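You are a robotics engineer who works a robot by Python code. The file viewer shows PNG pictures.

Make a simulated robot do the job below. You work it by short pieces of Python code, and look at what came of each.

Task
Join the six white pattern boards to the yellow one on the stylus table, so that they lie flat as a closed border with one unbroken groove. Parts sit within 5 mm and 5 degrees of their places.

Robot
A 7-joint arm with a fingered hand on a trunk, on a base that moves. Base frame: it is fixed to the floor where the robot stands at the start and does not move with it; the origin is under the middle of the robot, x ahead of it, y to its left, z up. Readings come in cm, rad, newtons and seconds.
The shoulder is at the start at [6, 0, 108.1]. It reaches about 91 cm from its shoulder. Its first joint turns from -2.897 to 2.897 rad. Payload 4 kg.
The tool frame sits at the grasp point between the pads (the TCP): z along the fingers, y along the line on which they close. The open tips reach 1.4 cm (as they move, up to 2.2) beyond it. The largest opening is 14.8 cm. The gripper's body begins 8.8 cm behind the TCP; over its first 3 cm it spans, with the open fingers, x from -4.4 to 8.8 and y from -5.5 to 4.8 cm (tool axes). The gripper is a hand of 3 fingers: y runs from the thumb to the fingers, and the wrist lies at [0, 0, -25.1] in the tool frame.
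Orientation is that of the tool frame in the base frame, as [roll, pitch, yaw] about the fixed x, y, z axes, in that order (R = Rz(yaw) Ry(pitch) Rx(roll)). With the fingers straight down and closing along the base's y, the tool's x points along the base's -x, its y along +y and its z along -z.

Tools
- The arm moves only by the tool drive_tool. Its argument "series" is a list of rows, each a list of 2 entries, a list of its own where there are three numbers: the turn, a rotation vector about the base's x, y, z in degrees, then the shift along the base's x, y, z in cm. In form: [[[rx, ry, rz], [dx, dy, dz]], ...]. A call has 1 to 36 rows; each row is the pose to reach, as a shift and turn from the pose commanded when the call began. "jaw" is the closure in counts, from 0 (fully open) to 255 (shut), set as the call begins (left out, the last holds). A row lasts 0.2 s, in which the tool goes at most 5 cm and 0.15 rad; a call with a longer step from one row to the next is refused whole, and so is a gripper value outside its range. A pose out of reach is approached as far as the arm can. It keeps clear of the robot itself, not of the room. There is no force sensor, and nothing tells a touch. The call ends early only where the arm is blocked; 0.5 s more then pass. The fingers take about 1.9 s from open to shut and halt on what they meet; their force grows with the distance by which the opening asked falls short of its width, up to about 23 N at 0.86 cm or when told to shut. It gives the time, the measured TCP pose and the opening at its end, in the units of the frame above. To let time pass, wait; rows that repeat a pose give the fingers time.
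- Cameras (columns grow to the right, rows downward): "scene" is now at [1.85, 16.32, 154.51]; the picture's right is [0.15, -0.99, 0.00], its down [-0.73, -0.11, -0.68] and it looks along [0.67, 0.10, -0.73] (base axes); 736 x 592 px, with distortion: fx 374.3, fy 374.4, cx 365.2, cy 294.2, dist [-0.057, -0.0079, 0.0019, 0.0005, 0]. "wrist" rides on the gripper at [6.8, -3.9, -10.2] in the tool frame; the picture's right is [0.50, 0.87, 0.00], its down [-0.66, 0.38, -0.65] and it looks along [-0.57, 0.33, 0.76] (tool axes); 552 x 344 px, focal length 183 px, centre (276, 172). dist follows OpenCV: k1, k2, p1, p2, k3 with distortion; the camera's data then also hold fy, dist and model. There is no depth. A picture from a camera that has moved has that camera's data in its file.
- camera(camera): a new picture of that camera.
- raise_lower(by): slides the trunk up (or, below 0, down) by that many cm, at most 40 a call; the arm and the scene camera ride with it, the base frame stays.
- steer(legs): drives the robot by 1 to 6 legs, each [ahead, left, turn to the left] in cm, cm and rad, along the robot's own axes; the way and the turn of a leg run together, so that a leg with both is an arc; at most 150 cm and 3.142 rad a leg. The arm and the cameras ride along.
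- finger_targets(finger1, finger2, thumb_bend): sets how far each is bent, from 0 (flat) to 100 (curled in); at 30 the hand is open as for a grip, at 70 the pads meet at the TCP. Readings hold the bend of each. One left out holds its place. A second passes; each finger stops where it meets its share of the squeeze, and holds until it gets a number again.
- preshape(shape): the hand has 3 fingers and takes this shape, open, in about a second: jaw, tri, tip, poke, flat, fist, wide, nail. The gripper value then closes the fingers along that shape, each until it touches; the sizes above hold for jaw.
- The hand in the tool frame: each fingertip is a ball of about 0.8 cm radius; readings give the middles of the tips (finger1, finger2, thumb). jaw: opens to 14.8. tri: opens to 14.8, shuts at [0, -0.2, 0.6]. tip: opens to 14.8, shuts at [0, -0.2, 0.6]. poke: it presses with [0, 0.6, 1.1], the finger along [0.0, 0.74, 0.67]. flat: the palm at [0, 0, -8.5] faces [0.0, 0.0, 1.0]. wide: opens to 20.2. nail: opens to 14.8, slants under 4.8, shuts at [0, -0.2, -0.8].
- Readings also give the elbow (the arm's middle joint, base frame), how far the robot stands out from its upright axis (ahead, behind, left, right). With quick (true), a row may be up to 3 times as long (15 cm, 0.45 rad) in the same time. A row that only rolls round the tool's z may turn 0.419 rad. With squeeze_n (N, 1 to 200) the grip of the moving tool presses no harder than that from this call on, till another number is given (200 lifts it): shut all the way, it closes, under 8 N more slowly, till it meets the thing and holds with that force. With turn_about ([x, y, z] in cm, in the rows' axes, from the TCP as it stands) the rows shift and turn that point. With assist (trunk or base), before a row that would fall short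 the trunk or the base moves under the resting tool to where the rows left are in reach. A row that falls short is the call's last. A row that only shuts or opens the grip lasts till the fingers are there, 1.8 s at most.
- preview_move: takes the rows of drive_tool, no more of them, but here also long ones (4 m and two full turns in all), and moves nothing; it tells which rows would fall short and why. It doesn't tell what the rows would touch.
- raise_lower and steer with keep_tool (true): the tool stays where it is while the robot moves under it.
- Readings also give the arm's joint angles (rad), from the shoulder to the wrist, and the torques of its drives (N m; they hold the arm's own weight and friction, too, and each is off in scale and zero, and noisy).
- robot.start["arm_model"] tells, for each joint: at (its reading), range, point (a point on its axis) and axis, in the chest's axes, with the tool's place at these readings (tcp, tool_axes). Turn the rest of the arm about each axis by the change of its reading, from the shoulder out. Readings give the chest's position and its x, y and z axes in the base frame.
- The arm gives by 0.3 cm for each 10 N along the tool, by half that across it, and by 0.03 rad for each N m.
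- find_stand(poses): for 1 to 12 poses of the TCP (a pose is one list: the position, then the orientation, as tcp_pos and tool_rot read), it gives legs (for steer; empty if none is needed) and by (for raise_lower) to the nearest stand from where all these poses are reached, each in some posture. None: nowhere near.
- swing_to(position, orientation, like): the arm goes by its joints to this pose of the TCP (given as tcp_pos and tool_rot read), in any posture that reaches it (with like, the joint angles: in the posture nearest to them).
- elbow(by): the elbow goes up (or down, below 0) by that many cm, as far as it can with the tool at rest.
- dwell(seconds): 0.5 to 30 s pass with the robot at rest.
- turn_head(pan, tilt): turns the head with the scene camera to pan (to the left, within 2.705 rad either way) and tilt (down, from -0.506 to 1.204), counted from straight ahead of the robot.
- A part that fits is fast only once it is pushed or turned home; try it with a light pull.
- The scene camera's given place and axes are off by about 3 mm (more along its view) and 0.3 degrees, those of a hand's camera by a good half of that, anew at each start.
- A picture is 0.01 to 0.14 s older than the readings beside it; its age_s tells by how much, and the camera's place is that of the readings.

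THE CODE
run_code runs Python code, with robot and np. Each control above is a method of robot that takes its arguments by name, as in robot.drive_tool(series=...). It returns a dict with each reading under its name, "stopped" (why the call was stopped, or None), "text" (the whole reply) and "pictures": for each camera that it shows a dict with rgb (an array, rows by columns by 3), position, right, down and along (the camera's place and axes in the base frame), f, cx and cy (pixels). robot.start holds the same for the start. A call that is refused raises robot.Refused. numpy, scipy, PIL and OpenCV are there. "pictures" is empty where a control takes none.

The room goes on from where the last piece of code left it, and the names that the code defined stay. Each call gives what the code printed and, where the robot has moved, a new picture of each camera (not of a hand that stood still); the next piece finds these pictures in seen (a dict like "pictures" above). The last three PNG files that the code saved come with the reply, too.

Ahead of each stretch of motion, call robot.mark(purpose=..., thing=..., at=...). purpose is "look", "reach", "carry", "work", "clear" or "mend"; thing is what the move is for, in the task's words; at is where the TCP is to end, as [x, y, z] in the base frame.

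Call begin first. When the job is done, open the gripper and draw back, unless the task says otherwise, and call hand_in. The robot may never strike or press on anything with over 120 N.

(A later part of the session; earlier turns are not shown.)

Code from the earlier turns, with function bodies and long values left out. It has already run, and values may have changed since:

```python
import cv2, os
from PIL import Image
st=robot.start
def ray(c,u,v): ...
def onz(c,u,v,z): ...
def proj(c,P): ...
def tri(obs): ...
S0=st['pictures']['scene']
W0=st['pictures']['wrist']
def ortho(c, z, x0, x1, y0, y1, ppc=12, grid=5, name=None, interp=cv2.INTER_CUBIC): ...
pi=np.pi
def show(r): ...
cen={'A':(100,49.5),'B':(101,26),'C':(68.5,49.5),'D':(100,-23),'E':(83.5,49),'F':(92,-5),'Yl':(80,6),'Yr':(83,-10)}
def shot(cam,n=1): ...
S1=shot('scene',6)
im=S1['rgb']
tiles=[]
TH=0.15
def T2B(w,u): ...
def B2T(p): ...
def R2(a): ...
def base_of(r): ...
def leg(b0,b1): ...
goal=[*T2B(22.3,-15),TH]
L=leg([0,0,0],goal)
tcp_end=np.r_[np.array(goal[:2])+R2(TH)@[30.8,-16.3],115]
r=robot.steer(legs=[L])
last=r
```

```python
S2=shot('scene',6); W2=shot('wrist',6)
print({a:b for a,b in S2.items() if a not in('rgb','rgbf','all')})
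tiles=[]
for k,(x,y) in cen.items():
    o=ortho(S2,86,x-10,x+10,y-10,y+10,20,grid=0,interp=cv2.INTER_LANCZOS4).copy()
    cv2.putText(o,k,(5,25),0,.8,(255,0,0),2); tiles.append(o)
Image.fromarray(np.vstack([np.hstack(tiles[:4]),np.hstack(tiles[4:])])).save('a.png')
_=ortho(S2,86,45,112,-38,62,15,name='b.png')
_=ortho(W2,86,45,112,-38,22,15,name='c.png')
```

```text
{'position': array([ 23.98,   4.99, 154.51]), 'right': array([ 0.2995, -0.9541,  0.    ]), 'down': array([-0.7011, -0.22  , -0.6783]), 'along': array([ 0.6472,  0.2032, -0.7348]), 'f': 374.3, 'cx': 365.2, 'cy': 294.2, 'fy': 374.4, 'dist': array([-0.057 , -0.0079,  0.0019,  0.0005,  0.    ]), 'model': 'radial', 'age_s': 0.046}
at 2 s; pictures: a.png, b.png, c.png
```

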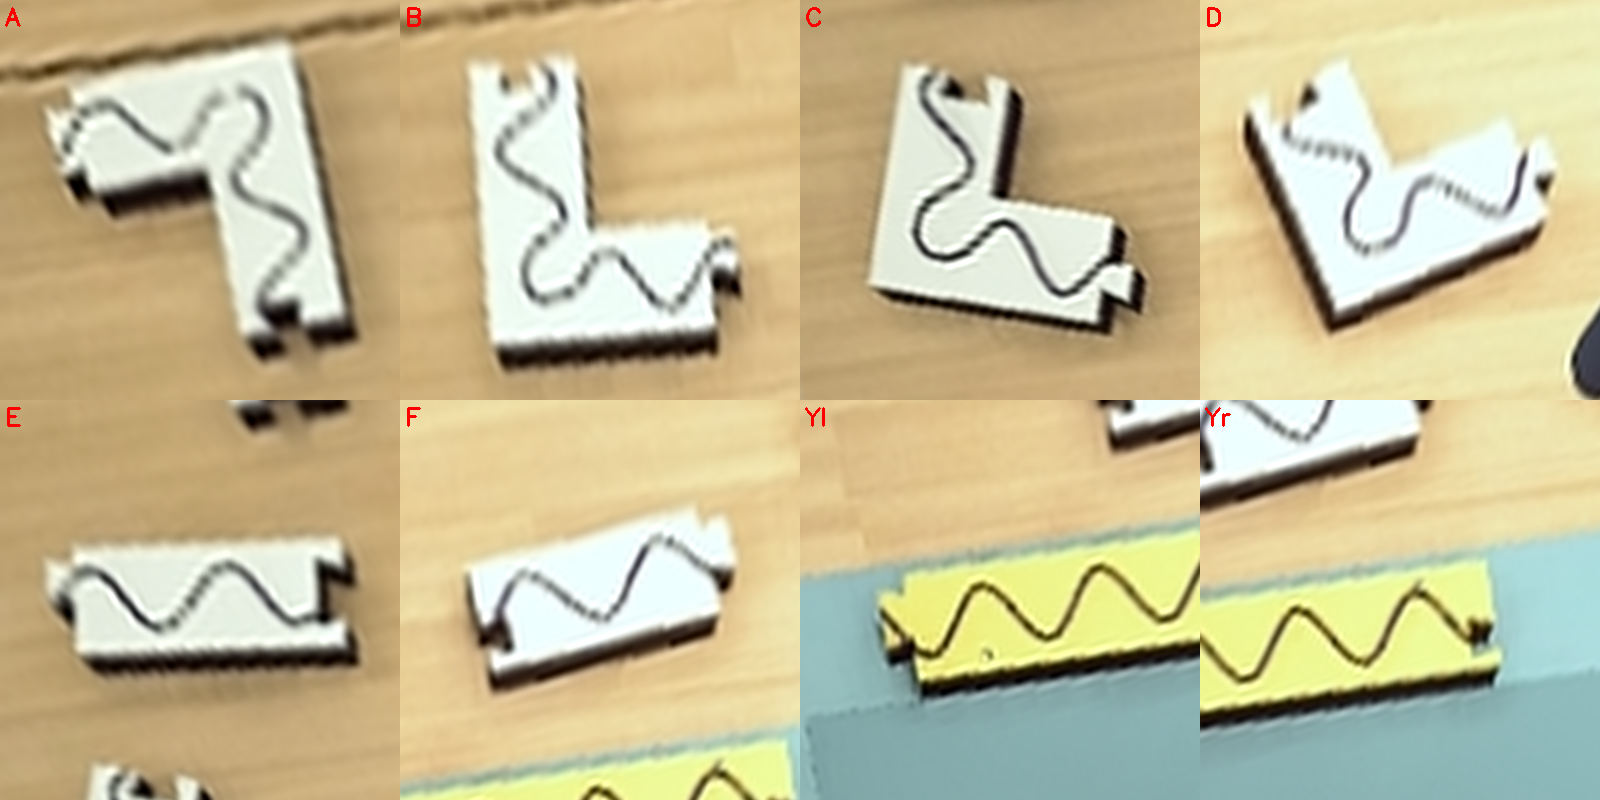

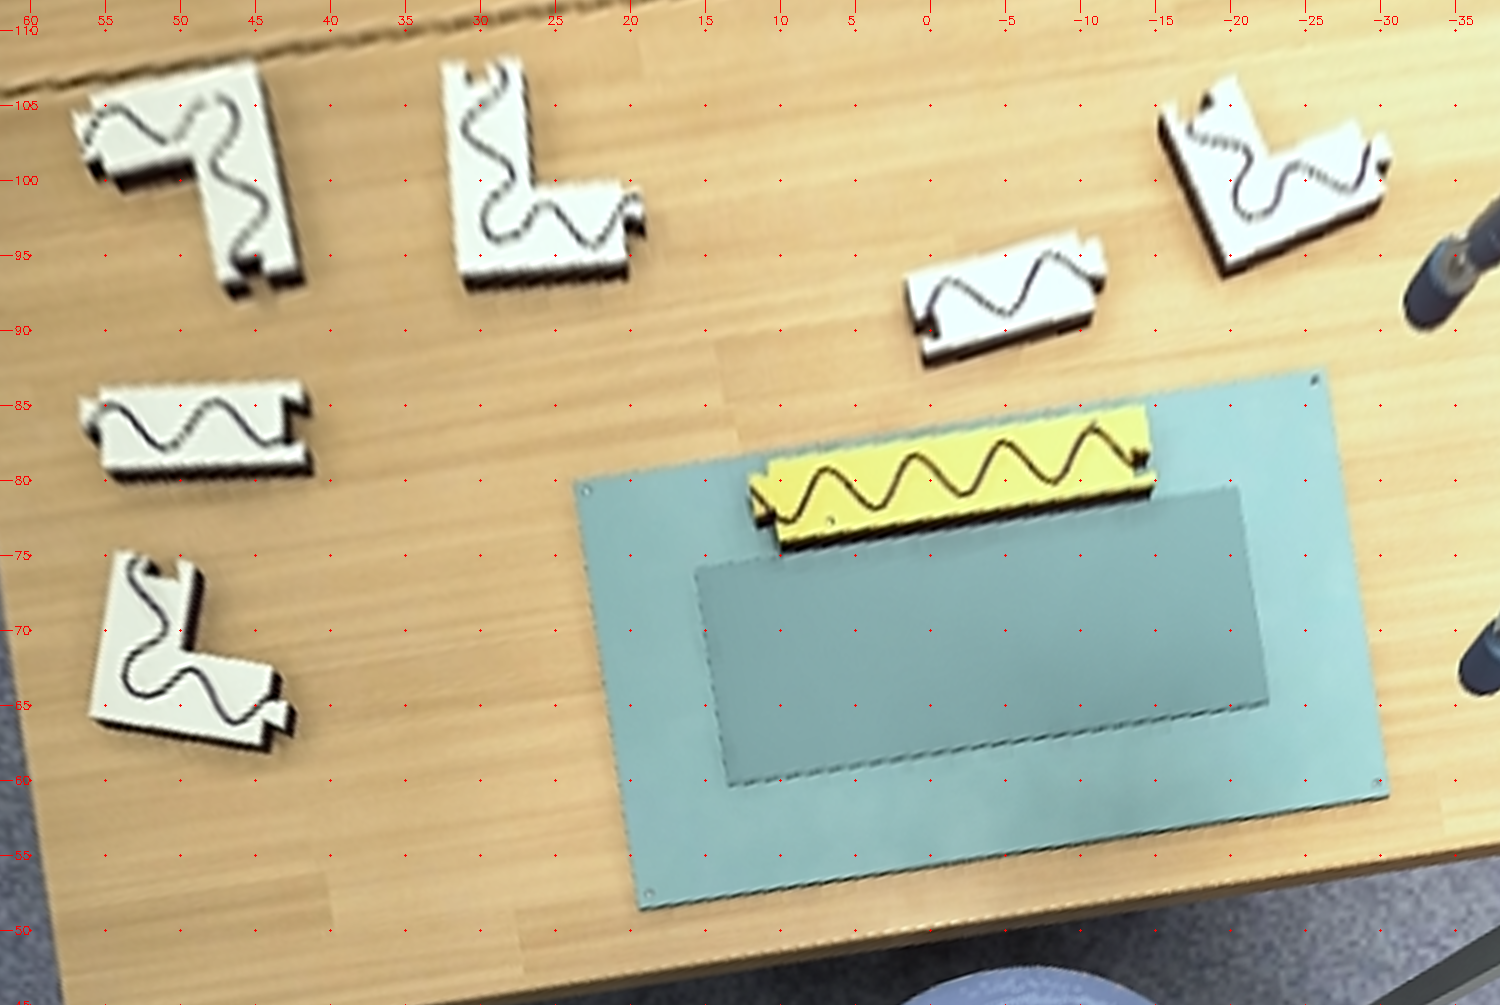

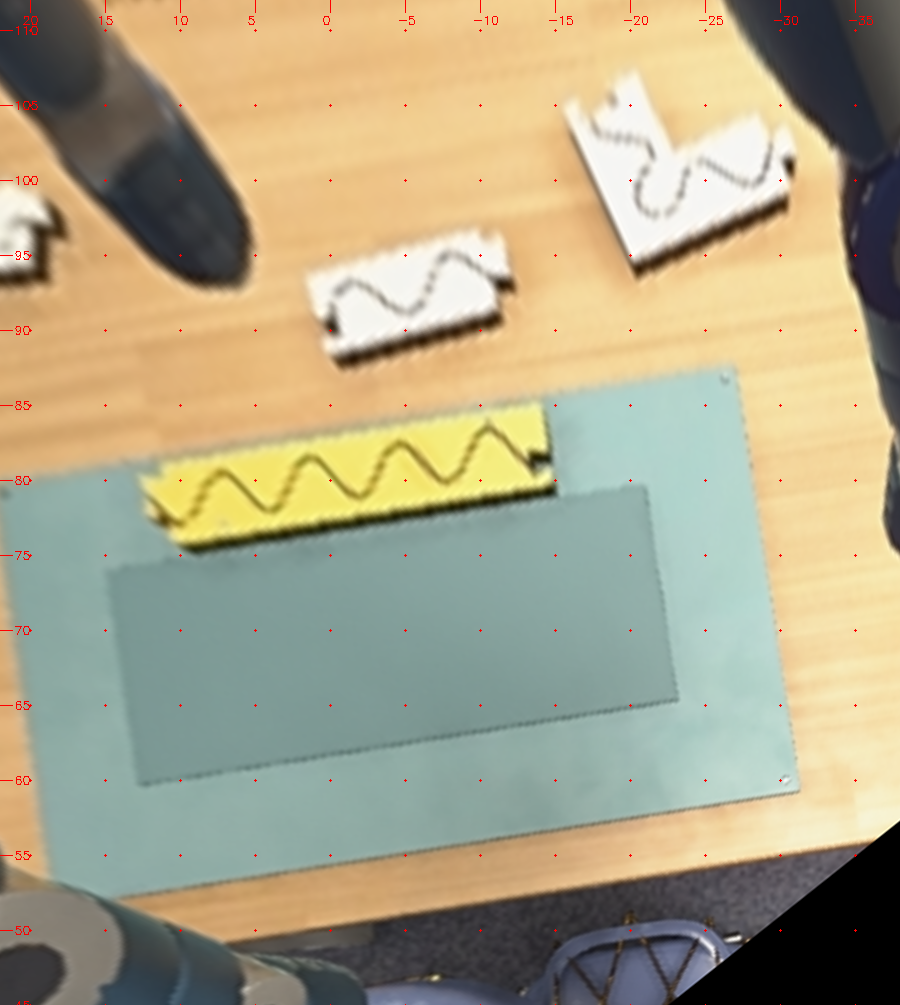

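```python
lib=r'''
import numpy as np, cv2
from scipy.optimize import least_squares
from scipy.interpolate import CubicSpline
def outline(s):
    W=s['W'];L=s['L']
    tab=[(L,s['tc']-s['tn']/2),(L+s['tl'],s['tc']-s['tt']/2),(L+s['tl'],s['tc']+s['tt']/2),(L,s['tc']+s['tn']/2)]
    if s.get('Ls'):
        S=s['Ls']
        so=[(s['sc']+s['sn']/2,S),(s['sc']+s['st']/2,S-s['sl']),(s['sc']-s['st']/2,S-s['sl']),(s['sc']-s['sn']/2,S)]
        return np.array([(0,0),(L,0)]+tab+[(L,W),(W,W),(W,S)]+so+[(0,S)])
    so=[(0,s['sc']+s['sn']/2),(s['sl'],s['sc']+s['st']/2),(s['sl'],s['sc']-s['st']/2),(0,s['sc']-s['sn']/2)]
    return np.array([(0,0),(L,0)]+tab+[(L,W),(0,W)]+so)
def place(P,pose,dz=0.):
    # pose: x,y,phi,ztop[,tiltx,tilty]
    P=np.atleast_2d(P); q=P@R2(pose[2]).T
    z=np.full(len(P),pose[3]+dz)
    if len(pose)>4: z=z+pose[4]*(P[:,0]-4)+pose[5]*(P[:,1]-3)
    return np.c_[q+np.array(pose[:2]),z]
def dens(P,step=2.5):
    o=[]
    for a,b in zip(P,np.roll(P,-1,0)):
        n=max(1,int(np.ceil(np.linalg.norm(b-a)/step)))
        o+= [a+(b-a)*i/n for i in range(n)]
    return np.array(o)
def gcurve(G,n=8):
    G=np.array(G).reshape(-1,2); t=np.arange(len(G))
    return CubicSpline(t,G,bc_type='natural')(np.linspace(0,len(G)-1,n*(len(G)-1)+1))
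SS=6
def fillc(shape,polys,roi):
    m=np.zeros((shape[0]*SS,shape[1]*SS),np.uint8)
    for p in polys:
        q=((p-[roi[0],roi[1]]+.5)*SS-.5)*16
        cv2.fillPoly(m,[np.clip(np.round(q),-1e6,1e6).astype(np.int32)],255,cv2.LINE_8,4)
    return m
def layers(c,s,pose,roi):
    shp=(roi[3]-roi[1],roi[2]-roi[0])
    O=dens(outline(s)); a=proj(c,place(O,pose)); b=proj(c,place(O,pose,-s['T']))
    top=fillc(shp,[a],roi)
    a2=np.roll(a,-1,0);b2=np.roll(b,-1,0)
    side=fillc(shp,[np.array([a[i],a2[i],b2[i],b[i]]) for i in range(len(a))],roi)&~top
    if s.get('G') is not None:
        g=gcurve(s['G']); t=np.gradient(g,axis=0); t/=np.linalg.norm(t,axis=1)[:,None]; n=t[:,::-1]*[-1,1]*s.get('gw',.22)/2
        gr=fillc(shp,[proj(c,place(np.vstack([g+n,(g-n)[::-1]]),pose))],roi)&top
    else: gr=np.zeros_like(top)
    return top,side,gr
def down(m,sig):
    f=cv2.resize(m.astype(np.float32)/255,(m.shape[1]//SS,m.shape[0]//SS),interpolation=cv2.INTER_AREA)
    return cv2.GaussianBlur(f,(5,5),sig) if sig>0 else f
def roi_of(c,s,pose,m=7):
    O=outline(s); a=np.vstack([proj(c,place(O,pose)),proj(c,place(O,pose,-s['T']))])
    H,W=c['rgb'].shape[:2]
    return (max(0,int(a[:,0].min())-m),max(0,int(a[:,1].min())-m),min(W,int(a[:,0].max())+m+1),min(H,int(a[:,1].max())+m+1))
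class View:
    def __init__(v,c,s,pose,mask=None,band=3,sig=.5):
        v.c=c; v.roi=r=roi_of(c,s,pose); v.sig=sig
        v.I=c.get('rgbf',c['rgb'].astype(np.float32))[r[1]:r[3],r[0]:r[2]]
        t,sd,g=layers(c,s,pose,r)
        m=(down(t|sd,0)>0).astype(np.uint8)
        v.m=cv2.dilate(m,cv2.getStructuringElement(2,(2*band+1,2*band+1)))>0
        if mask is not None: v.m&=mask[r[1]:r[3],r[0]:r[2]]
        yy,xx=np.nonzero(v.m); v.xx=(xx-xx.mean())/50; v.yy=(yy-yy.mean())/50
    def res(v,s,pose,full=False):
        t,sd,g=[down(x,v.sig) for x in layers(v.c,s,pose,v.roi)]
        bg=1-t-sd
        lap=lambda x:x-cv2.GaussianBlur(x,(7,7),1.2)
        m=v.m
        A=np.stack([t[m],sd[m],g[m],bg[m],t[m]*v.xx,t[m]*v.yy,bg[m]*v.xx,bg[m]*v.yy,lap(t)[m],lap(sd)[m],lap(g)[m]],1).astype(float)
        Y=v.I[m]
        co=np.linalg.solve(A.T@A+1e-3*np.eye(A.shape[1]),A.T@Y)
        R=A@co-Y
        if full:
            o=v.I.copy(); o[m]=A@co; return o
        return R.ravel()
def lm(f,x0,h,it=12,delta=25.,verbose=False):
    x=np.array(x0,float);h=np.array(h,float)
    rho=lambda r:np.sum(delta**2*np.log1p((r/delta)**2))
    r=f(x);c=rho(r);lam=1e-3
    for i in range(it):
        J=np.stack([(f(x+h[k]*np.eye(len(x))[k])-f(x-h[k]*np.eye(len(x))[k]))/2 for k in range(len(x))],1)
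        w=1/(1+(r/delta)**2); H=J.T@(J*w[:,None]); g=J.T@(w*r); ok=False
        for t in range(5):
            d=-np.linalg.solve(H+lam*np.diag(np.diag(H))+1e-3*np.eye(len(x)),g)
            best=None
            for sc in (1,1.8):
                r2=f(x+d*h*sc);c2=rho(r2)
                if best is None or c2<best[0]: best=(c2,r2,sc)
            if best[0]<c: x=x+d*h*best[2];r=best[1];gain=c-best[0];c=best[0];lam/=5;ok=True;break
            lam=lam*10+1e-2
        if not ok or gain<1e-4*c: break
    return x,np.sqrt(c/len(r))
def localview(c,s,pose,ppc=30,box=None,draw=True):
    O=outline(s)
    if box is None: box=(O[:,0].min()-1.2,O[:,0].max()+1.2,O[:,1].min()-1.2,O[:,1].max()+1.2)
    xs=box[0]+(np.arange(int((box[1]-box[0])*ppc))+.5)/ppc; ys=box[3]-(np.arange(int((box[3]-box[2])*ppc))+.5)/ppc
    X,Y=np.meshgrid(xs,ys)
    uv=proj(c,place(np.c_[X.ravel(),Y.ravel()],pose)).reshape(*X.shape,2).astype(np.float32)
    o=cv2.remap(c['rgb'],uv[...,0],uv[...,1],cv2.INTER_CUBIC)
    if draw:
        f=lambda P:np.round((np.c_[(P[:,0]-box[0])*ppc,(box[3]-P[:,1])*ppc]-.5)*16).astype(np.int32)
        cv2.polylines(o,[f(O)],True,(255,0,0),1,cv2.LINE_AA,4)
        if s.get('G') is not None and draw>1: cv2.polylines(o,[f(gcurve(s['G']))],False,(0,160,255),1,cv2.LINE_AA,4)
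    return o
def mosaic(ims,ncol,name):
    h=max(i.shape[0] for i in ims);w=max(i.shape[1] for i in ims)
    nr=-(-len(ims)//ncol);M=np.zeros((nr*h,ncol*w,3),np.uint8)
    for k,i in enumerate(ims): M[k//ncol*h:k//ncol*h+i.shape[0],k%ncol*w:k%ncol*w+i.shape[1]]=i
    Image.fromarray(M).save(name)
'''
exec(lib)
rad=np.radians;deg=np.degrees
base=dict(W=5.0,T=1.25,tc=2.5,tn=1.7,tt=2.7,tl=1.4,sc=2.5,sn=1.8,st=2.8,sl=1.5)
SH={'A':dict(base,L=11,Ls=14.2),'B':dict(base,L=11,Ls=14.2),'C':dict(base,L=11.1,Ls=11.1),'D':dict(base,L=11.1,Ls=11.1),'E':dict(base,L=13.4),'F':dict(base,L=11.6),'Y':dict(base,L=25.3)}
PO={'A':[107.9,45.2,rad(101.6),86],'B':[93.7,31.3,rad(-86.4),86],'C':[64.3,56,rad(-98.7),86],'D':[94.5,-19.8,rad(-65),86],'E':[86.6,42,rad(92),86],'F':[88.5,.4,rad(-75.6),86],'Y':[85.1,-14.3,rad(98.6),86]}
# groove guesses from the 20 px/cm tiles
tilepts={'A':(0,0,[(275,325),(264,300),(282,272),(303,243),(272,207),(236,180),(252,148),(264,120),(240,90),(208,112),(177,150),(138,126),(100,103),(75,122),(58,152)]),
'B':(400,0,[(545,62),(551,85),(525,118),(500,152),(530,185),(563,212),(545,243),(527,272),(548,300),(580,277),(604,252),(638,280),(670,306),(697,272),(728,240)]),
'C':(800,0,[(938,72),(925,92),(945,126),(970,163),(945,192),(919,222),(942,257),(975,240),(1003,222),(1033,257),(1062,293),(1092,277),(1128,255)]),
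'D':(1200,0,[(1287,108),(1292,143),(1328,150),(1364,168),(1352,205),(1362,248),(1402,230),(1415,198),(1432,180),(1465,198),(1498,212),(1517,180),(1535,145)]),
'E':(0,400,[(330,612),(297,622),(262,595),(226,566),(193,596),(160,627),(123,598),(88,570),(68,588),(52,612)]),
'F':(400,400,[(492,635),(506,600),(524,573),(562,595),(602,618),(632,575),(660,540),(695,560),(730,580)])}
for k,(ox,oy,pts) in tilepts.items():
    x,y=cen[k]; P=np.array([[x+10-(v-oy)/20,y+10-(u-ox)/20] for u,v in pts])
    SH[k]['G']=(P-PO[k][:2])@R2(PO[k][2])
xs=np.r_[0.65+1.5*np.arange(18),27.2]; SH['Y']['G']=np.c_[xs,2.5+1.45*np.cos((xs-.65)/5.98*2*np.pi)]
mosaic([localview(S2,SH[k],PO[k],26,draw=2) for k in 'ABCDEF'],4,'a.png')
mosaic([localview(S2,SH['Y'],PO['Y'],30,draw=2)],1,'b.png')
```

```text
at 2 s; pictures: a.png, b.png
```

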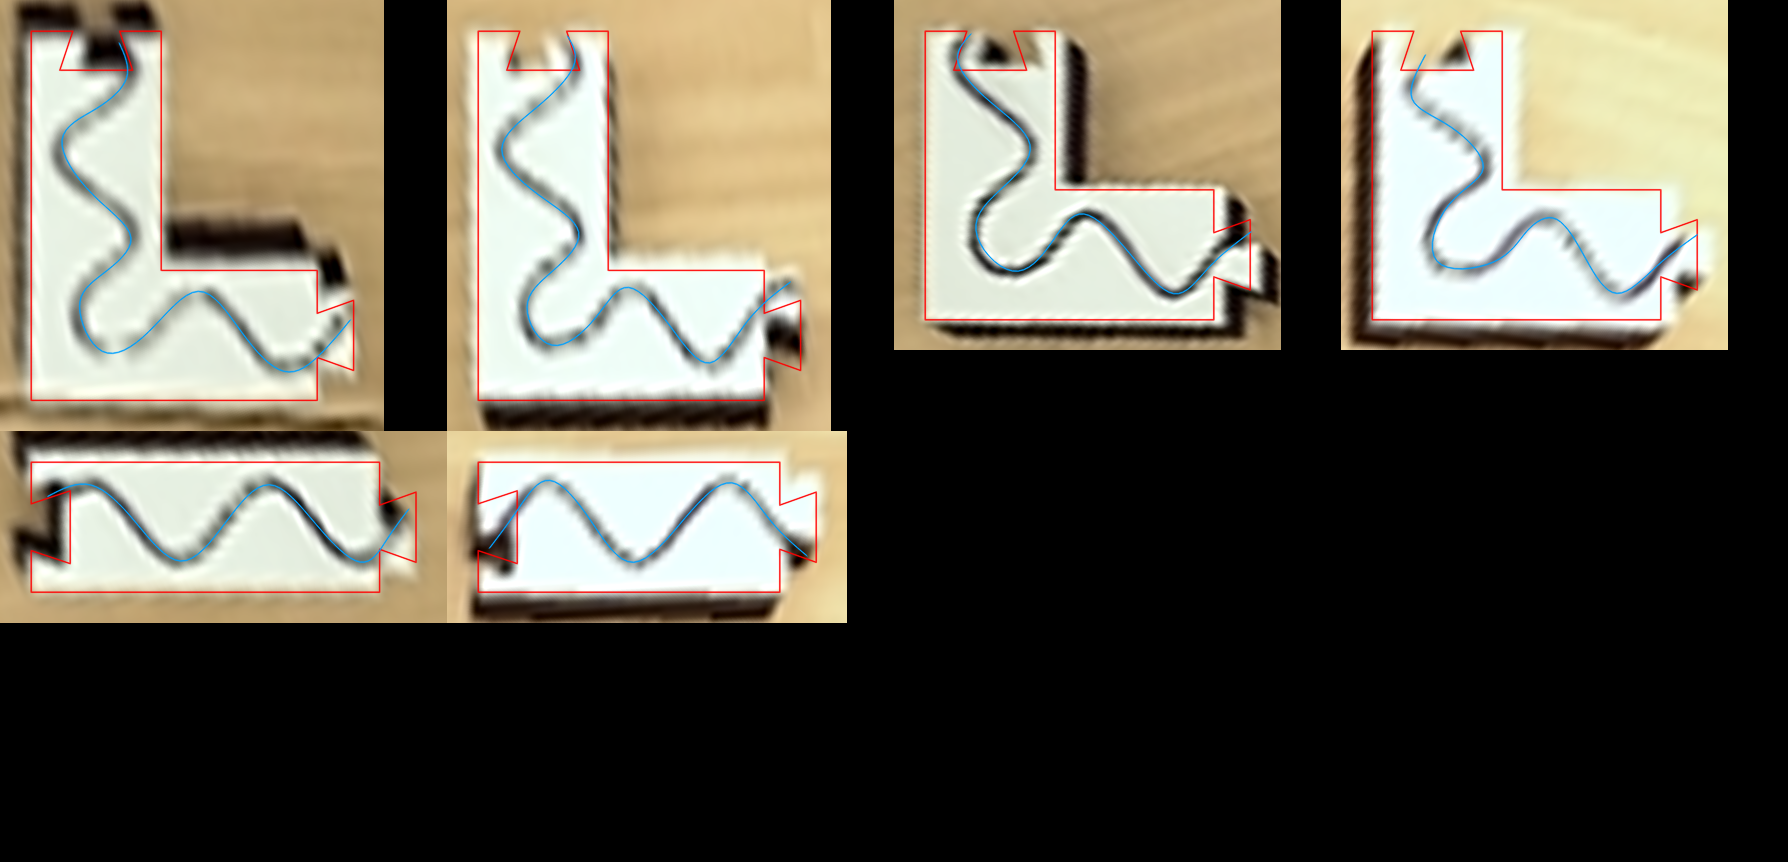

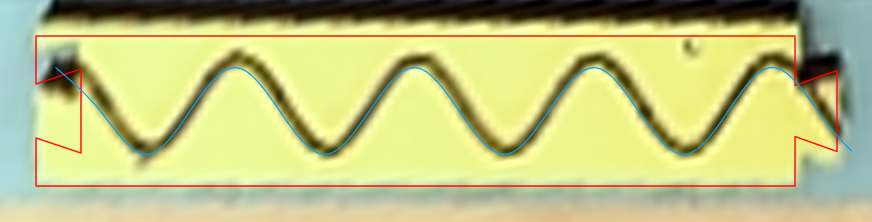

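```python
import time
def fitshape(k,cams,keys,fitG=False,it=8,poses=None,masks=None,hp=.08):
    s0=SH[k]; n=len(cams)
    poses=poses or [list(PV.get((k,id(c)),PO[k])) for c in cams]
    views=[View(c,s0,p,mask=(masks[i] if masks else None)) for i,(c,p) in enumerate(zip(cams,poses))]
    keys=[q for q in keys if q in s0]
    G0=np.array(s0['G']); t=np.gradient(G0,axis=0); t/=np.linalg.norm(t,axis=1)[:,None]; N=t[:,::-1]*[-1,1]
    x0=[s0[q] for q in keys]+[v for p in poses for v in p[:3]]+([0]*len(G0) if fitG else [])
    h=[hp]*len(keys)+[hp,hp,hp/8]*n+([hp]*len(G0) if fitG else [])
    def un(x):
        s=dict(s0); s.update(zip(keys,x[:len(keys)])); o=len(keys)
        ps=[list(x[o+3*i:o+3*i+3])+list(poses[i][3:]) for i in range(n)]
        if fitG: s['G']=G0+N*x[o+3*n:,None]
        return s,ps
    x0=np.array(x0,float)
    def f(x):
        s,ps=un(x); return np.concatenate([v.res(s,p) for v,p in zip(views,ps)]+[(x-x0)/np.array(h)*2])
    x,e=lm(f,x0,h,it)
    s,ps=un(x); SH[k]=s
    for c,p in zip(cams,ps): PV[(k,id(c))]=p
    return ps,e
PV={}
allk=['W','L','Ls','T','tc','tn','tt','tl','sc','sn','st','sl']
def pr(k): print(k,' '.join('%s %.2f'%(q,SH[k][q]) for q in allk+['gw'] if q in SH[k]))
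for k in 'ABCDEFY':
    for q in ('tc','sc'): SH[k][q]=2.7
    SH[k]['W']=5.35
SH['Y'].update(sc=3.3,sn=1.3,st=2.1); SH['B'].update(tc=3.3,tn=1.2,tt=2.)
t0=time.time()
for k in 'ABCDEFY':
    cams=[S1,S2]+([W2] if k in 'DFY' else [])
    fitshape(k,cams,[],it=5,hp=.12)
    ps,e=fitshape(k,cams,allk,True,it=6); pr(k); print('   ',np.round(ps,2).tolist(),round(e,1),round(time.time()-t0))
mosaic([localview(S2,SH[k],PV[(k,id(S2))],26,draw=2) for k in 'ABCDEF'],4,'a.png')
```

```text
A W 5.28 L 11.13 Ls 13.97 T 1.19 tc 2.54 tn 2.67 tt 3.32 tl 1.32 sc 3.11 sn 1.20 st 2.46 sl 1.30
    [[108.16, 45.03, 1.78, 86.0], [107.89, 45.08, 1.78, 86.0]] 12.5 4
B W 5.29 L 11.22 Ls 14.04 T 1.18 tc 3.54 tn 0.84 tt 1.70 tl 1.30 sc 2.86 sn 2.31 st 2.97 sl 1.30
    [[93.89, 31.34, -1.49, 86.0], [93.66, 31.41, -1.49, 86.0]] 11.1 10
C W 5.32 L 11.54 Ls 11.10 T 1.18 tc 2.26 tn 1.22 tt 1.80 tl 1.34 sc 3.24 sn 1.98 st 2.63 sl 1.20
    [[64.43, 55.97, -1.73, 86.0], [64.21, 56.05, -1.73, 86.0]] 10.9 14
D W 5.47 L 11.58 Ls 11.21 T 1.08 tc 3.06 tn 2.09 tt 1.86 tl 1.34 sc 2.22 sn 2.08 st 2.70 sl 1.11
    [[94.57, -19.95, -1.16, 86.0], [94.35, -19.88, -1.16, 86.0], [94.51, -20.13, -1.15, 86.0]] 10.0 21
E W 5.34 L 13.45 T 1.17 tc 1.63 tn 1.12 tt 2.56 tl 0.99 sc 2.66 sn 2.55 st 3.38 sl 1.33
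    [[86.72, 41.83, 1.61, 86.0], [86.52, 41.91, 1.61, 86.0]] 10.4 24
F W 5.46 L 11.76 T 1.10 tc 3.36 tn 2.48 tt 2.58 tl 1.31 sc 1.79 sn 0.85 st 2.39 sl 1.28
    [[88.55, 0.22, -1.31, 86.0], [88.35, 0.32, -1.31, 86.0], [88.29, 0.08, -1.3, 86.0]] 9.9 30
Y W 5.38 L 25.35 T 1.15 tc 2.20 tn 2.34 tt 2.56 tl 1.32 sc 3.82 sn 1.26 st 2.06 sl 1.28
    [[85.45, -14.38, 1.72, 86.0], [85.0, -14.21, 1.72, 86.0], [85.0, -13.86, 1.73, 86.0]] 9.3 37
at 2 s; pictures: a.png
```

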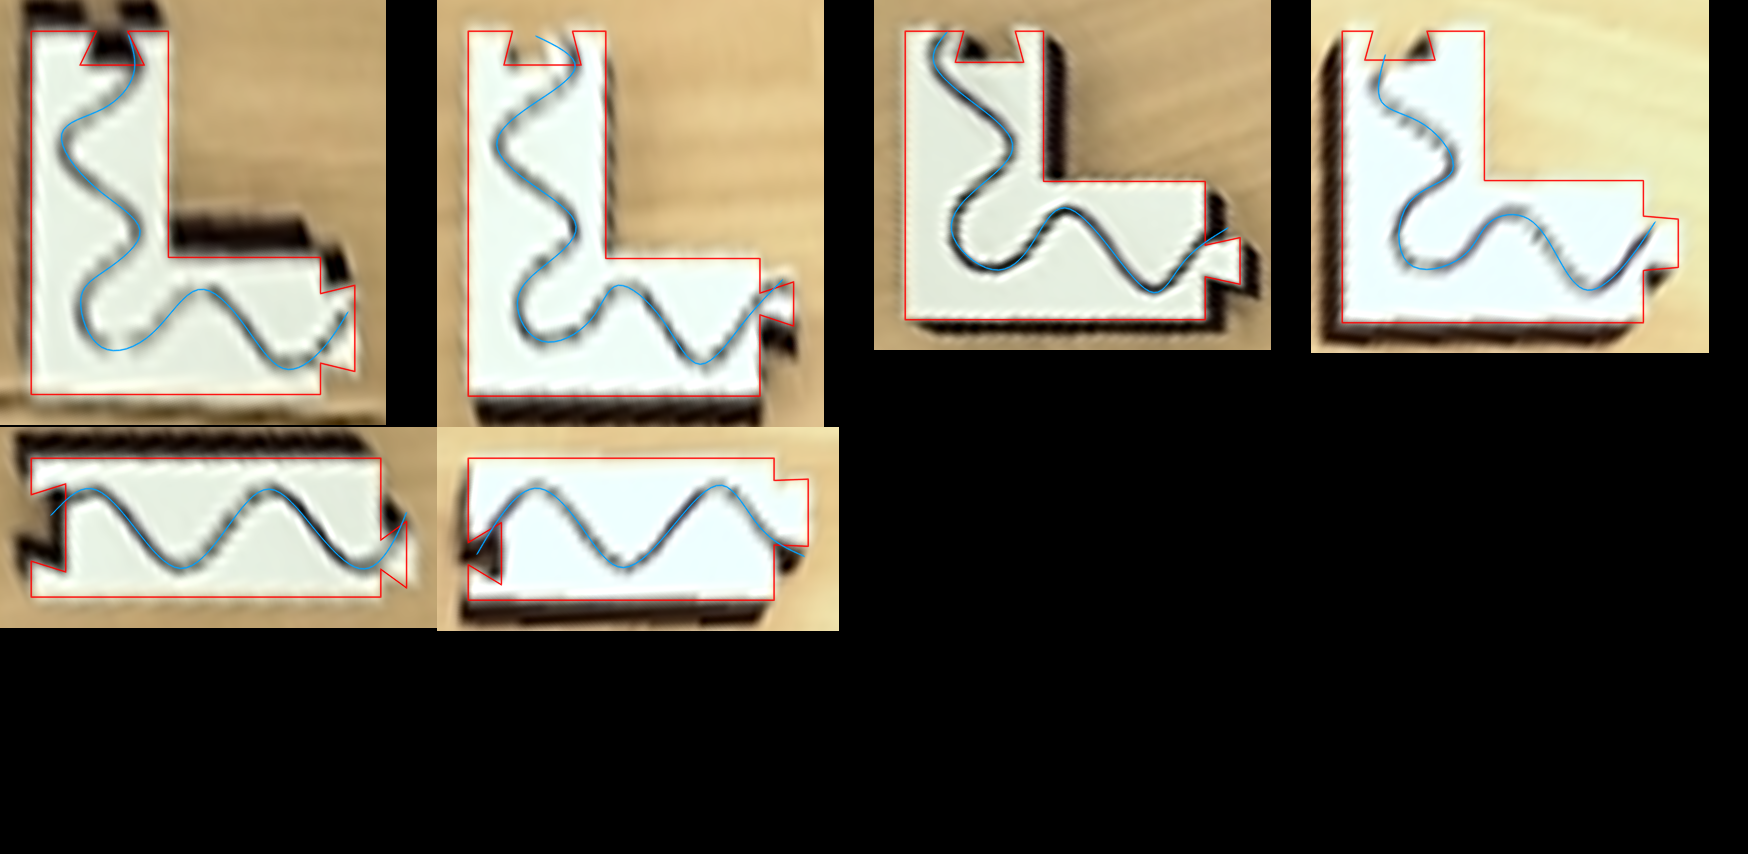

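```python
from scipy.spatial.transform import Rotation as Ro
AM=st['arm_model']; q0=np.array(AM['at']); AX=np.array(AM['axis']); AX/=np.linalg.norm(AX,axis=1)[:,None]; PT=np.array(AM['point']); RG=np.array(AM['range'])
def fk(q):
    R=np.eye(3);t=np.zeros(3);el=None
    for i in range(7):
        if i==3: el=R@PT[3]+t
        Ri=Ro.from_rotvec(AX[i]*(q[i]-q0[i])).as_matrix(); t=R@(PT[i]-Ri@PT[i])+t; R=R@Ri
    return R@np.array(AM['tcp'])+t, R@np.array(AM['tool_axes']).T, el
def Rt(yaw): return Ro.from_euler('xyz',[pi,0,yaw]).as_matrix()
def ik(p,yaw,qi,b,zc=108.08,j3=None):
    pl=np.r_[R2(-b[2])@(np.array(p[:2])-b[:2]),p[2]-zc]; Rl=Rt(yaw-b[2])
    def f(q):
        a,R,_=fk(q); return np.r_[a-pl,30*Ro.from_matrix(R@Rl.T).as_rotvec(),.01*(q-qi),(0 if j3 is None else .3*(q[2]-j3))]
    s=least_squares(f,qi); return s.x.round(2),np.abs(s.fun[:6]).max().round(3)
bD=np.r_[T2B(23.6,-36),TH]
print(ik([98.4,-25.4,87.5],-1.16,np.array([0,1.2,0,.6,0,1.3,2.8]),bD,j3=0))
print(ik([*T2B(75.2,8.3),88],pi+TH,np.array([-.7,1.2,0,.6,0,1.3,-.8]),bD,j3=0))
# camera mount corrections
def corr(c,e):
    M=np.stack([c['right'],c['down'],c['along']],1); U,_,Vt=np.linalg.svd(M); M=U@Vt
    d=dict(c); d['position']=c['position']+M@e[:3]; M=M@Ro.from_rotvec(e[3:6]).as_matrix()
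    d['right'],d['down'],d['along']=M.T; return d
def cen_of(k):
    s=SH[k]; return np.array([[4.6,4.6]]) if s.get('Ls') else np.array([[s['L']/2,2.7]])
W1=W0
for k,c in [('F',W0),('A',W2),('E',W2),('C',W2),('E',W0),('A',W0)]:
    print(k,np.round(proj(c,place(cen_of(k),PV[(k,id(S2))])),0))
tiles=[localview(c,SH[k],PV[(k,id(S2))],20) for k,c in [('F',W0),('A',W2),('E',W2),('C',W2),('E',W0),('A',W0)]]
mosaic(tiles,3,'a.png')
for k in 'DFY':
    print(k,tri([(c,*proj(c,place(cen_of(k),PV[(k,id(c))]))[0]) for c in (S1,S2,W2)]))
    print(k,tri([(c,*proj(c,place(cen_of(k),PV[(k,id(c))]))[0]) for c in (S2,W2)]))
```

```text
(array([ 0.06,  1.14, -0.  ,  0.74, -0.  ,  1.26,  2.82]), np.float64(0.0))
(array([-0.77,  1.11,  0.  ,  0.79, -0.  ,  1.25, -0.8 ]), np.float64(0.0))
F [[224. 234.]]
A [[335. 257.]]
E [[370. 242.]]
C [[409. 227.]]
E [[339. 255.]]
A [[314. 270.]]
D (array([100.77291981, -22.36896121,  85.82168884]), [array([-0. ,  0.2]), array([ 0.2, -0.4]), array([ 0.1, -0. ])])
D (array([100.86571972, -22.37596609,  85.69991404]), [array([ 0.1, -0.3]), array([ 0.1, -0.2])])
F (array([92.62598562, -4.75545338, 85.90442169]), [array([-0.1,  0.3]), array([ 0.3, -0.2]), array([0. , 0.2])])
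F (array([92.72068078, -4.71746508, 85.74281417]), [array([-0., -0.]), array([0., 0.])])
Y (array([80.00660258, -2.06827925, 86.58770154]), [array([-0.1,  0.5]), array([ 0.2, -0.1]), array([0. , 0.3])])
Y (array([80.06058163, -2.03116576, 86.41841115]), [array([-0. ,  0.1]), array([-0. ,  0.1])])
at 2 s; pictures: a.png
```

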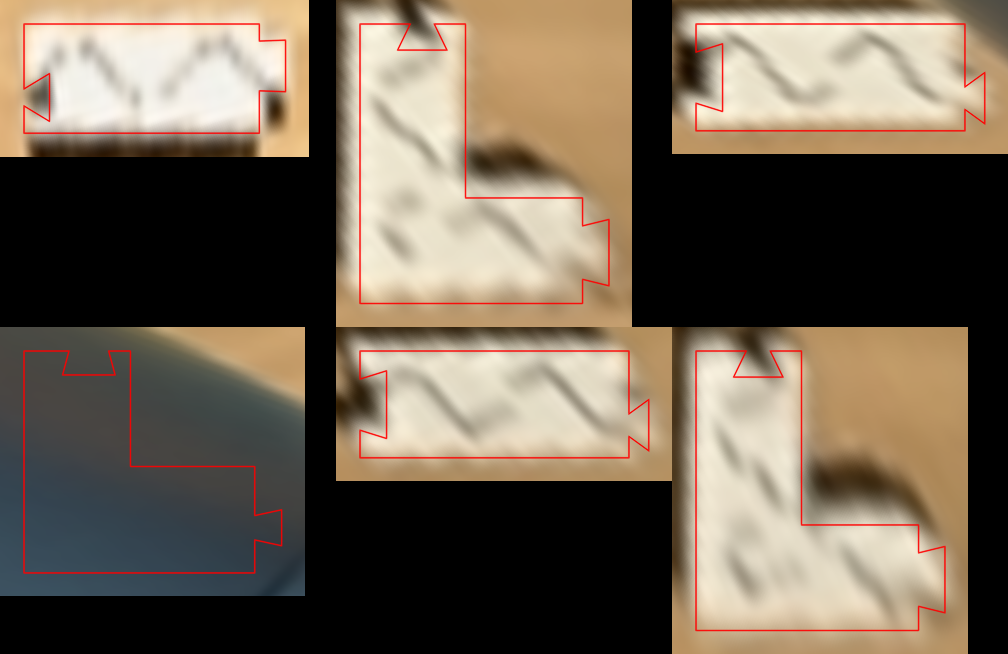

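```python
def Rof(r): return Ro.from_euler('xyz',r['tool_rot'])
def yaw_of(r):
    M=Rof(r).as_matrix(); return np.arctan2(M[1,0],M[0,0])
def wrap(a): return (a+pi)%(2*pi)-pi
CMD={}
def sync(r): CMD['p']=np.array(r['tcp_pos'],float); CMD['yaw']=yaw_of(r); CMD['tilt']=(Ro.from_matrix(Rt(CMD['yaw']))*Rof(r).inv())
def rows_for(way,vs=4.2,vr=.135,ease=True,nmin=2):
    # way: list of (pos, yaw) with yaw unwrapped from CMD['yaw']; one smooth pass
    P=np.array([np.r_[CMD['p'],CMD['yaw']]]+[np.r_[p,y] for p,y in way],float)
    D=np.vstack([np.linspace(a,b,60,endpoint=False) for a,b in zip(P[:-1],P[1:])]+[P[-1:]])
    d=np.diff(D,axis=0); t=np.r_[0,np.cumsum(np.maximum(np.linalg.norm(d[:,:3],axis=1)/vs,np.abs(d[:,3])/vr)+1e-9)]
    n=max(nmin,int(np.ceil(t[-1]+(1.0 if ease and t[-1]>2 else 0))))
    w=np.ones(n)
    if ease and n>3: w[0]=w[-1]=.5
    s=np.cumsum(w)/w.sum()*t[-1]
    Q=np.stack([np.interp(s,t,D[:,k]) for k in range(4)],1)
    rows=[]
    for i,q in enumerate(Q):
        R=Ro.from_rotvec([0,0,q[3]-CMD['yaw']])*Ro.from_rotvec(CMD['tilt'].as_rotvec()*(i+1)/n)
        rows.append([deg(R.as_rotvec()).tolist(),(q[:3]-CMD['p']).tolist()])
    return rows
def brief(r): print('stopped',r['stopped'],'tcp',r['tcp_pos'],r['tool_rot'],'open',r['opening'],'\n q',r['joint angles'],'tq',r['joint torques'],'\n tips',r['fingertips'],'bend',r['bend'],'chest',r['chest position'],'elbow',r['elbow'])
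def go(way,vs=4.2,vr=.135,ease=True,nmin=2,**kw):
    global last
    rows=rows_for(way,vs,vr,ease,nmin)
    r=robot.drive_tool(series=rows,**kw); last=r
    CMD['p']=np.array(way[-1][0],float); CMD['yaw']=way[-1][1]; CMD['tilt']=Ro.identity()
    print(len(rows),'rows; cmd',CMD['p'].round(2),round(wrap(CMD['yaw']),3)); brief(r)
    if r['stopped']: print(r['text'])
    return r
def grasp_of(k,pose,gx=6.7):
    W=SH[k]['W']; r=(W+1.6)/1.5
    return place(np.array([gx,r/2-.8]),pose)[0][:2]
PO['D']=[94.5,-19.95,-1.155,85.8]
gD=grasp_of('D',PO['D']); print(gD,B2T(gD))
robot.mark(purpose='reach',thing='white corner board for the far left corner',at=[*gD,86.9])
b0=base_of(last); print(B2T(b0))
last=robot.steer(legs=[leg(b0,np.r_[T2B(23.5,-36),TH])]); brief(last); print(B2T(base_of(last)),base_of(last)[2])
sync(last); print(CMD)
y0=CMD['yaw']; y1=y0-((y0-PO['D'][2])%(2*pi))
way=[([gD[0]-4,gD[1]-1,103],y0+(y1-y0)*.85),([*gD,95],y1)]
rows=rows_for(way,vr=.145);print(len(rows)); print(robot.preview_move(series=rows)['text'])
S3=shot('scene',4);W3=shot('wrist',4)
```

```text
[ 98.6298823  -25.45053752] [ 93.71909424 -39.90382083]
[ 22.59349944 -14.92390978]
stopped None tcp [61.67, -43.74, 115.06] [-3.14, 0.0, -2.987] open 14.79 
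 q [-0.147, -0.241, -0.595, 1.929, -0.136, 1.415, -1.984] tq [0.2, -2.97, 1.87, -4.65, 0.1, 0.05, 0.0] 
 tips [[7.12, 4.1, 0.62], [-7.09, 4.11, 0.63], [0.06, -8.14, 0.6]] bend [30.0, 30.0, 30.0] chest [28.65, -32.37, 108.05] elbow [30.43, -34.94, 141.35]
[ 23.49097903 -36.28792229] 0.15492263926101216
{'p': array([ 61.67, -43.74, 115.06]), 'yaw': np.float64(-2.987), 'tilt': Rotation.from_matrix(array([[ 9.99999970e-01,  1.92956669e-07,  2.45232911e-04],
                            [ 1.92956669e-07,  9.99998762e-01, -1.57365947e-03],
                            [-2.45232911e-04,  1.57365947e-03,  9.99998732e-01]]))}
32
would fall short: row 23, 24, 25, 26, 27, 28, 29, 30, 31, 32 (row 23: joint 6, 7 at its end (1 is at the shoulder); short by 0.4 cm and 1.065 rad; another posture of the arm reaches the last pose; with assist the robot looks for a place from which the rows are in reach)
fingertips at the last pose, as now bent (base frame): [[97.7, -33.5, 94.4], [92.0, -20.5, 94.4], [106.1, -22.1, 94.3]]
at 4 s; pictures: scene, wrist
```

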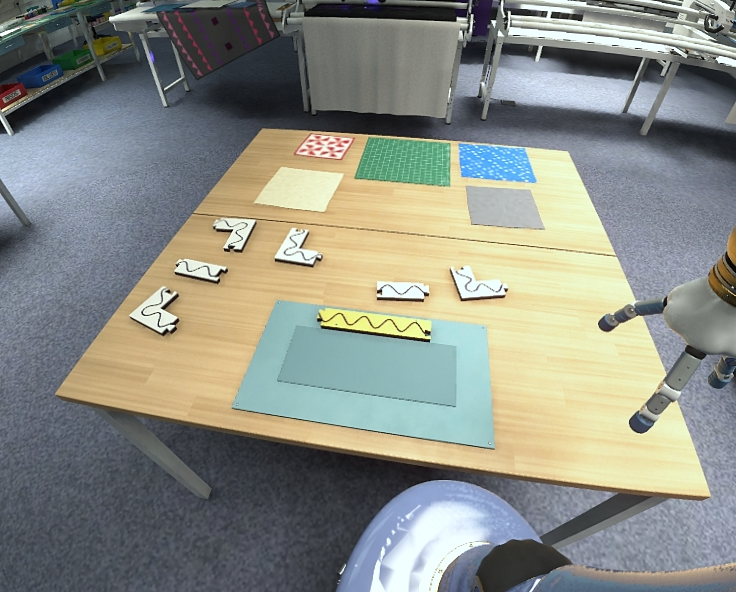

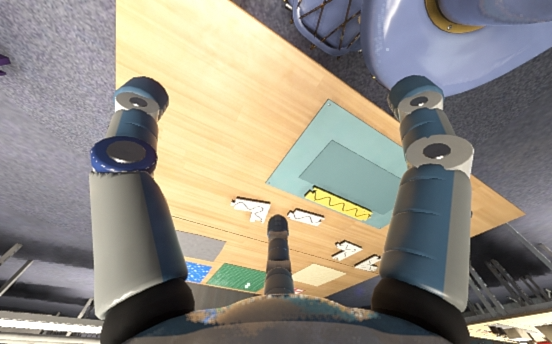

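```python
_rows_for=rows_for
def rows_for(way,vs=4.2,vr=.135,ease=True,nmin=2):
    rows=_rows_for(way,vs,vr,ease,nmin); prev=np.zeros(3)
    for r in rows:
        v=np.array(r[0]); n=np.linalg.norm(v)
        if n>1e-6:
            v2=v*(1-360/n)
            if np.linalg.norm(v2-prev)<np.linalg.norm(v-prev): v=v2
        r[0]=v.tolist(); prev=v
    return rows
rows=rows_for(way,vr=.145);print(np.round(rows[20:25],1).tolist()); print(robot.preview_move(series=rows)['text'])
for k in 'DFY':
    for c in (S3,W3):
        p=list(PV[(k,id(S2))]); p[3]=86.45 if k=='Y' else 85.8
        ps,e=fitshape(k,[c],[],poses=[p],it=8); print(k,np.round(ps,3),round(e,1))
mosaic([localview(c,SH[k],PV[(k,id(c))],24) for k in 'DF' for c in (S3,W3)],4,'a.png')
```

```text
[[[0.0, -0.1, -168.7], [25.6, 13.5, -9.4]], [[0.0, -0.1, -176.9], [26.9, 14.1, -9.8]], [[0.0, -0.1, -185.1], [28.1, 14.8, -10.3]], [[0.0, -0.1, -193.3], [29.4, 15.4, -10.8]], [[-0.0, -0.1, -201.6], [30.6, 16.1, -11.2]]]
every row is in reach
fingertips at the last pose, as now bent (base frame): [[97.7, -33.5, 94.4], [92.0, -20.5, 94.4], [106.1, -22.1, 94.3]]
D [[ 94.571 -19.736  -1.154  85.8  ]] 10.8
D [[ 94.373 -19.813  -1.141  85.8  ]] 9.3
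F [[88.536  0.553 -1.315 85.8  ]] 10.2
F [[88.198  0.436 -1.306 85.8  ]] 10.1
Y [[ 84.669 -13.892   1.722  86.45 ]] 11.2
Y [[ 85.263 -14.116   1.729  86.45 ]] 19.0
at 4 s; pictures: scene, wrist, a.png
```

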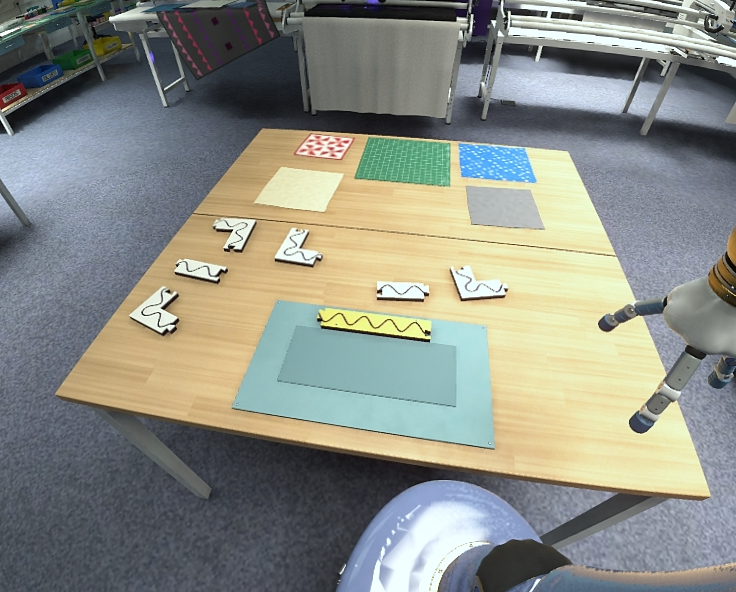

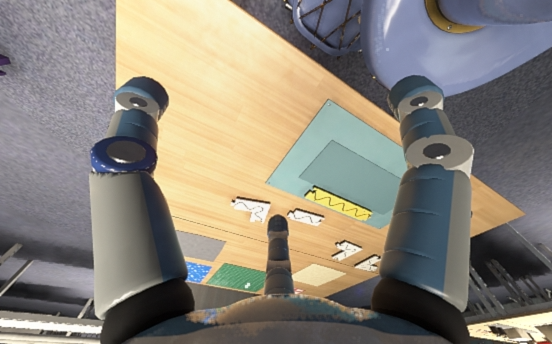

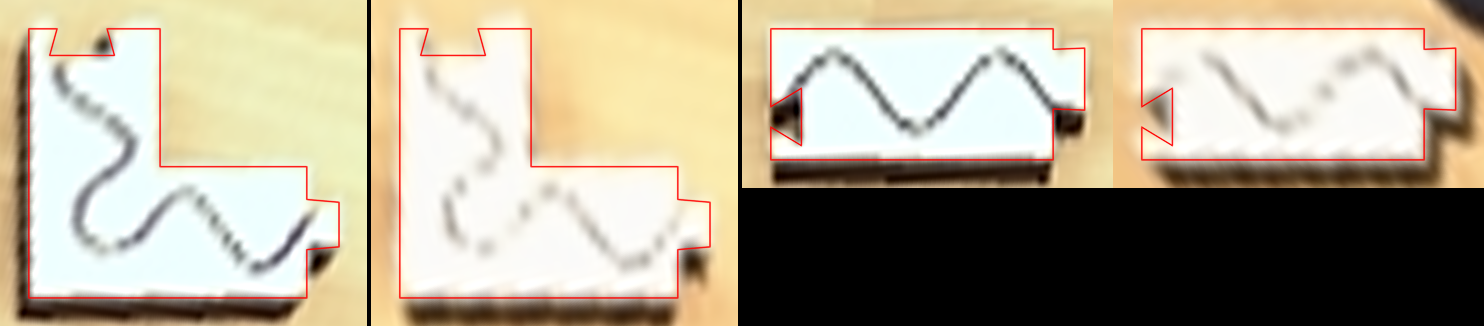

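```python
gD=grasp_of('D',[94.45,-19.8,-1.15,85.8])
y1=y0-((y0+1.15)%(2*pi))
way=[([gD[0]-4,gD[1]-1,102],y0+(y1-y0)*.85),([*gD,93],y1)]
r=go(way,vr=.145,jaw=80)
W4=shot('wrist',4);S4=shot('scene',4)
Image.fromarray(W4['rgb']).resize((1656,1032),Image.LANCZOS).save('a.png')
```

```text
32 rows; cmd [ 98.61 -25.28  93.  ] -1.15
stopped None tcp [98.58, -25.18, 93.17] [3.136, 0.005, -1.146] open 10.14 
 q [-0.145, 1.192, -0.754, 0.606, 0.693, 1.494, 2.615] tq [-0.06, -22.15, -2.2, -2.85, 0.01, -0.03, 0.0] 
 tips [[5.08, 2.89, 0.64], [-5.03, 2.92, 0.57], [-0.02, -5.84, 0.62]] bend [43.0, 43.0, 43.0] chest [28.77, -32.25, 107.97] elbow [66.21, -24.23, 118.1]
at 12 s; pictures: scene, wrist, a.png
```

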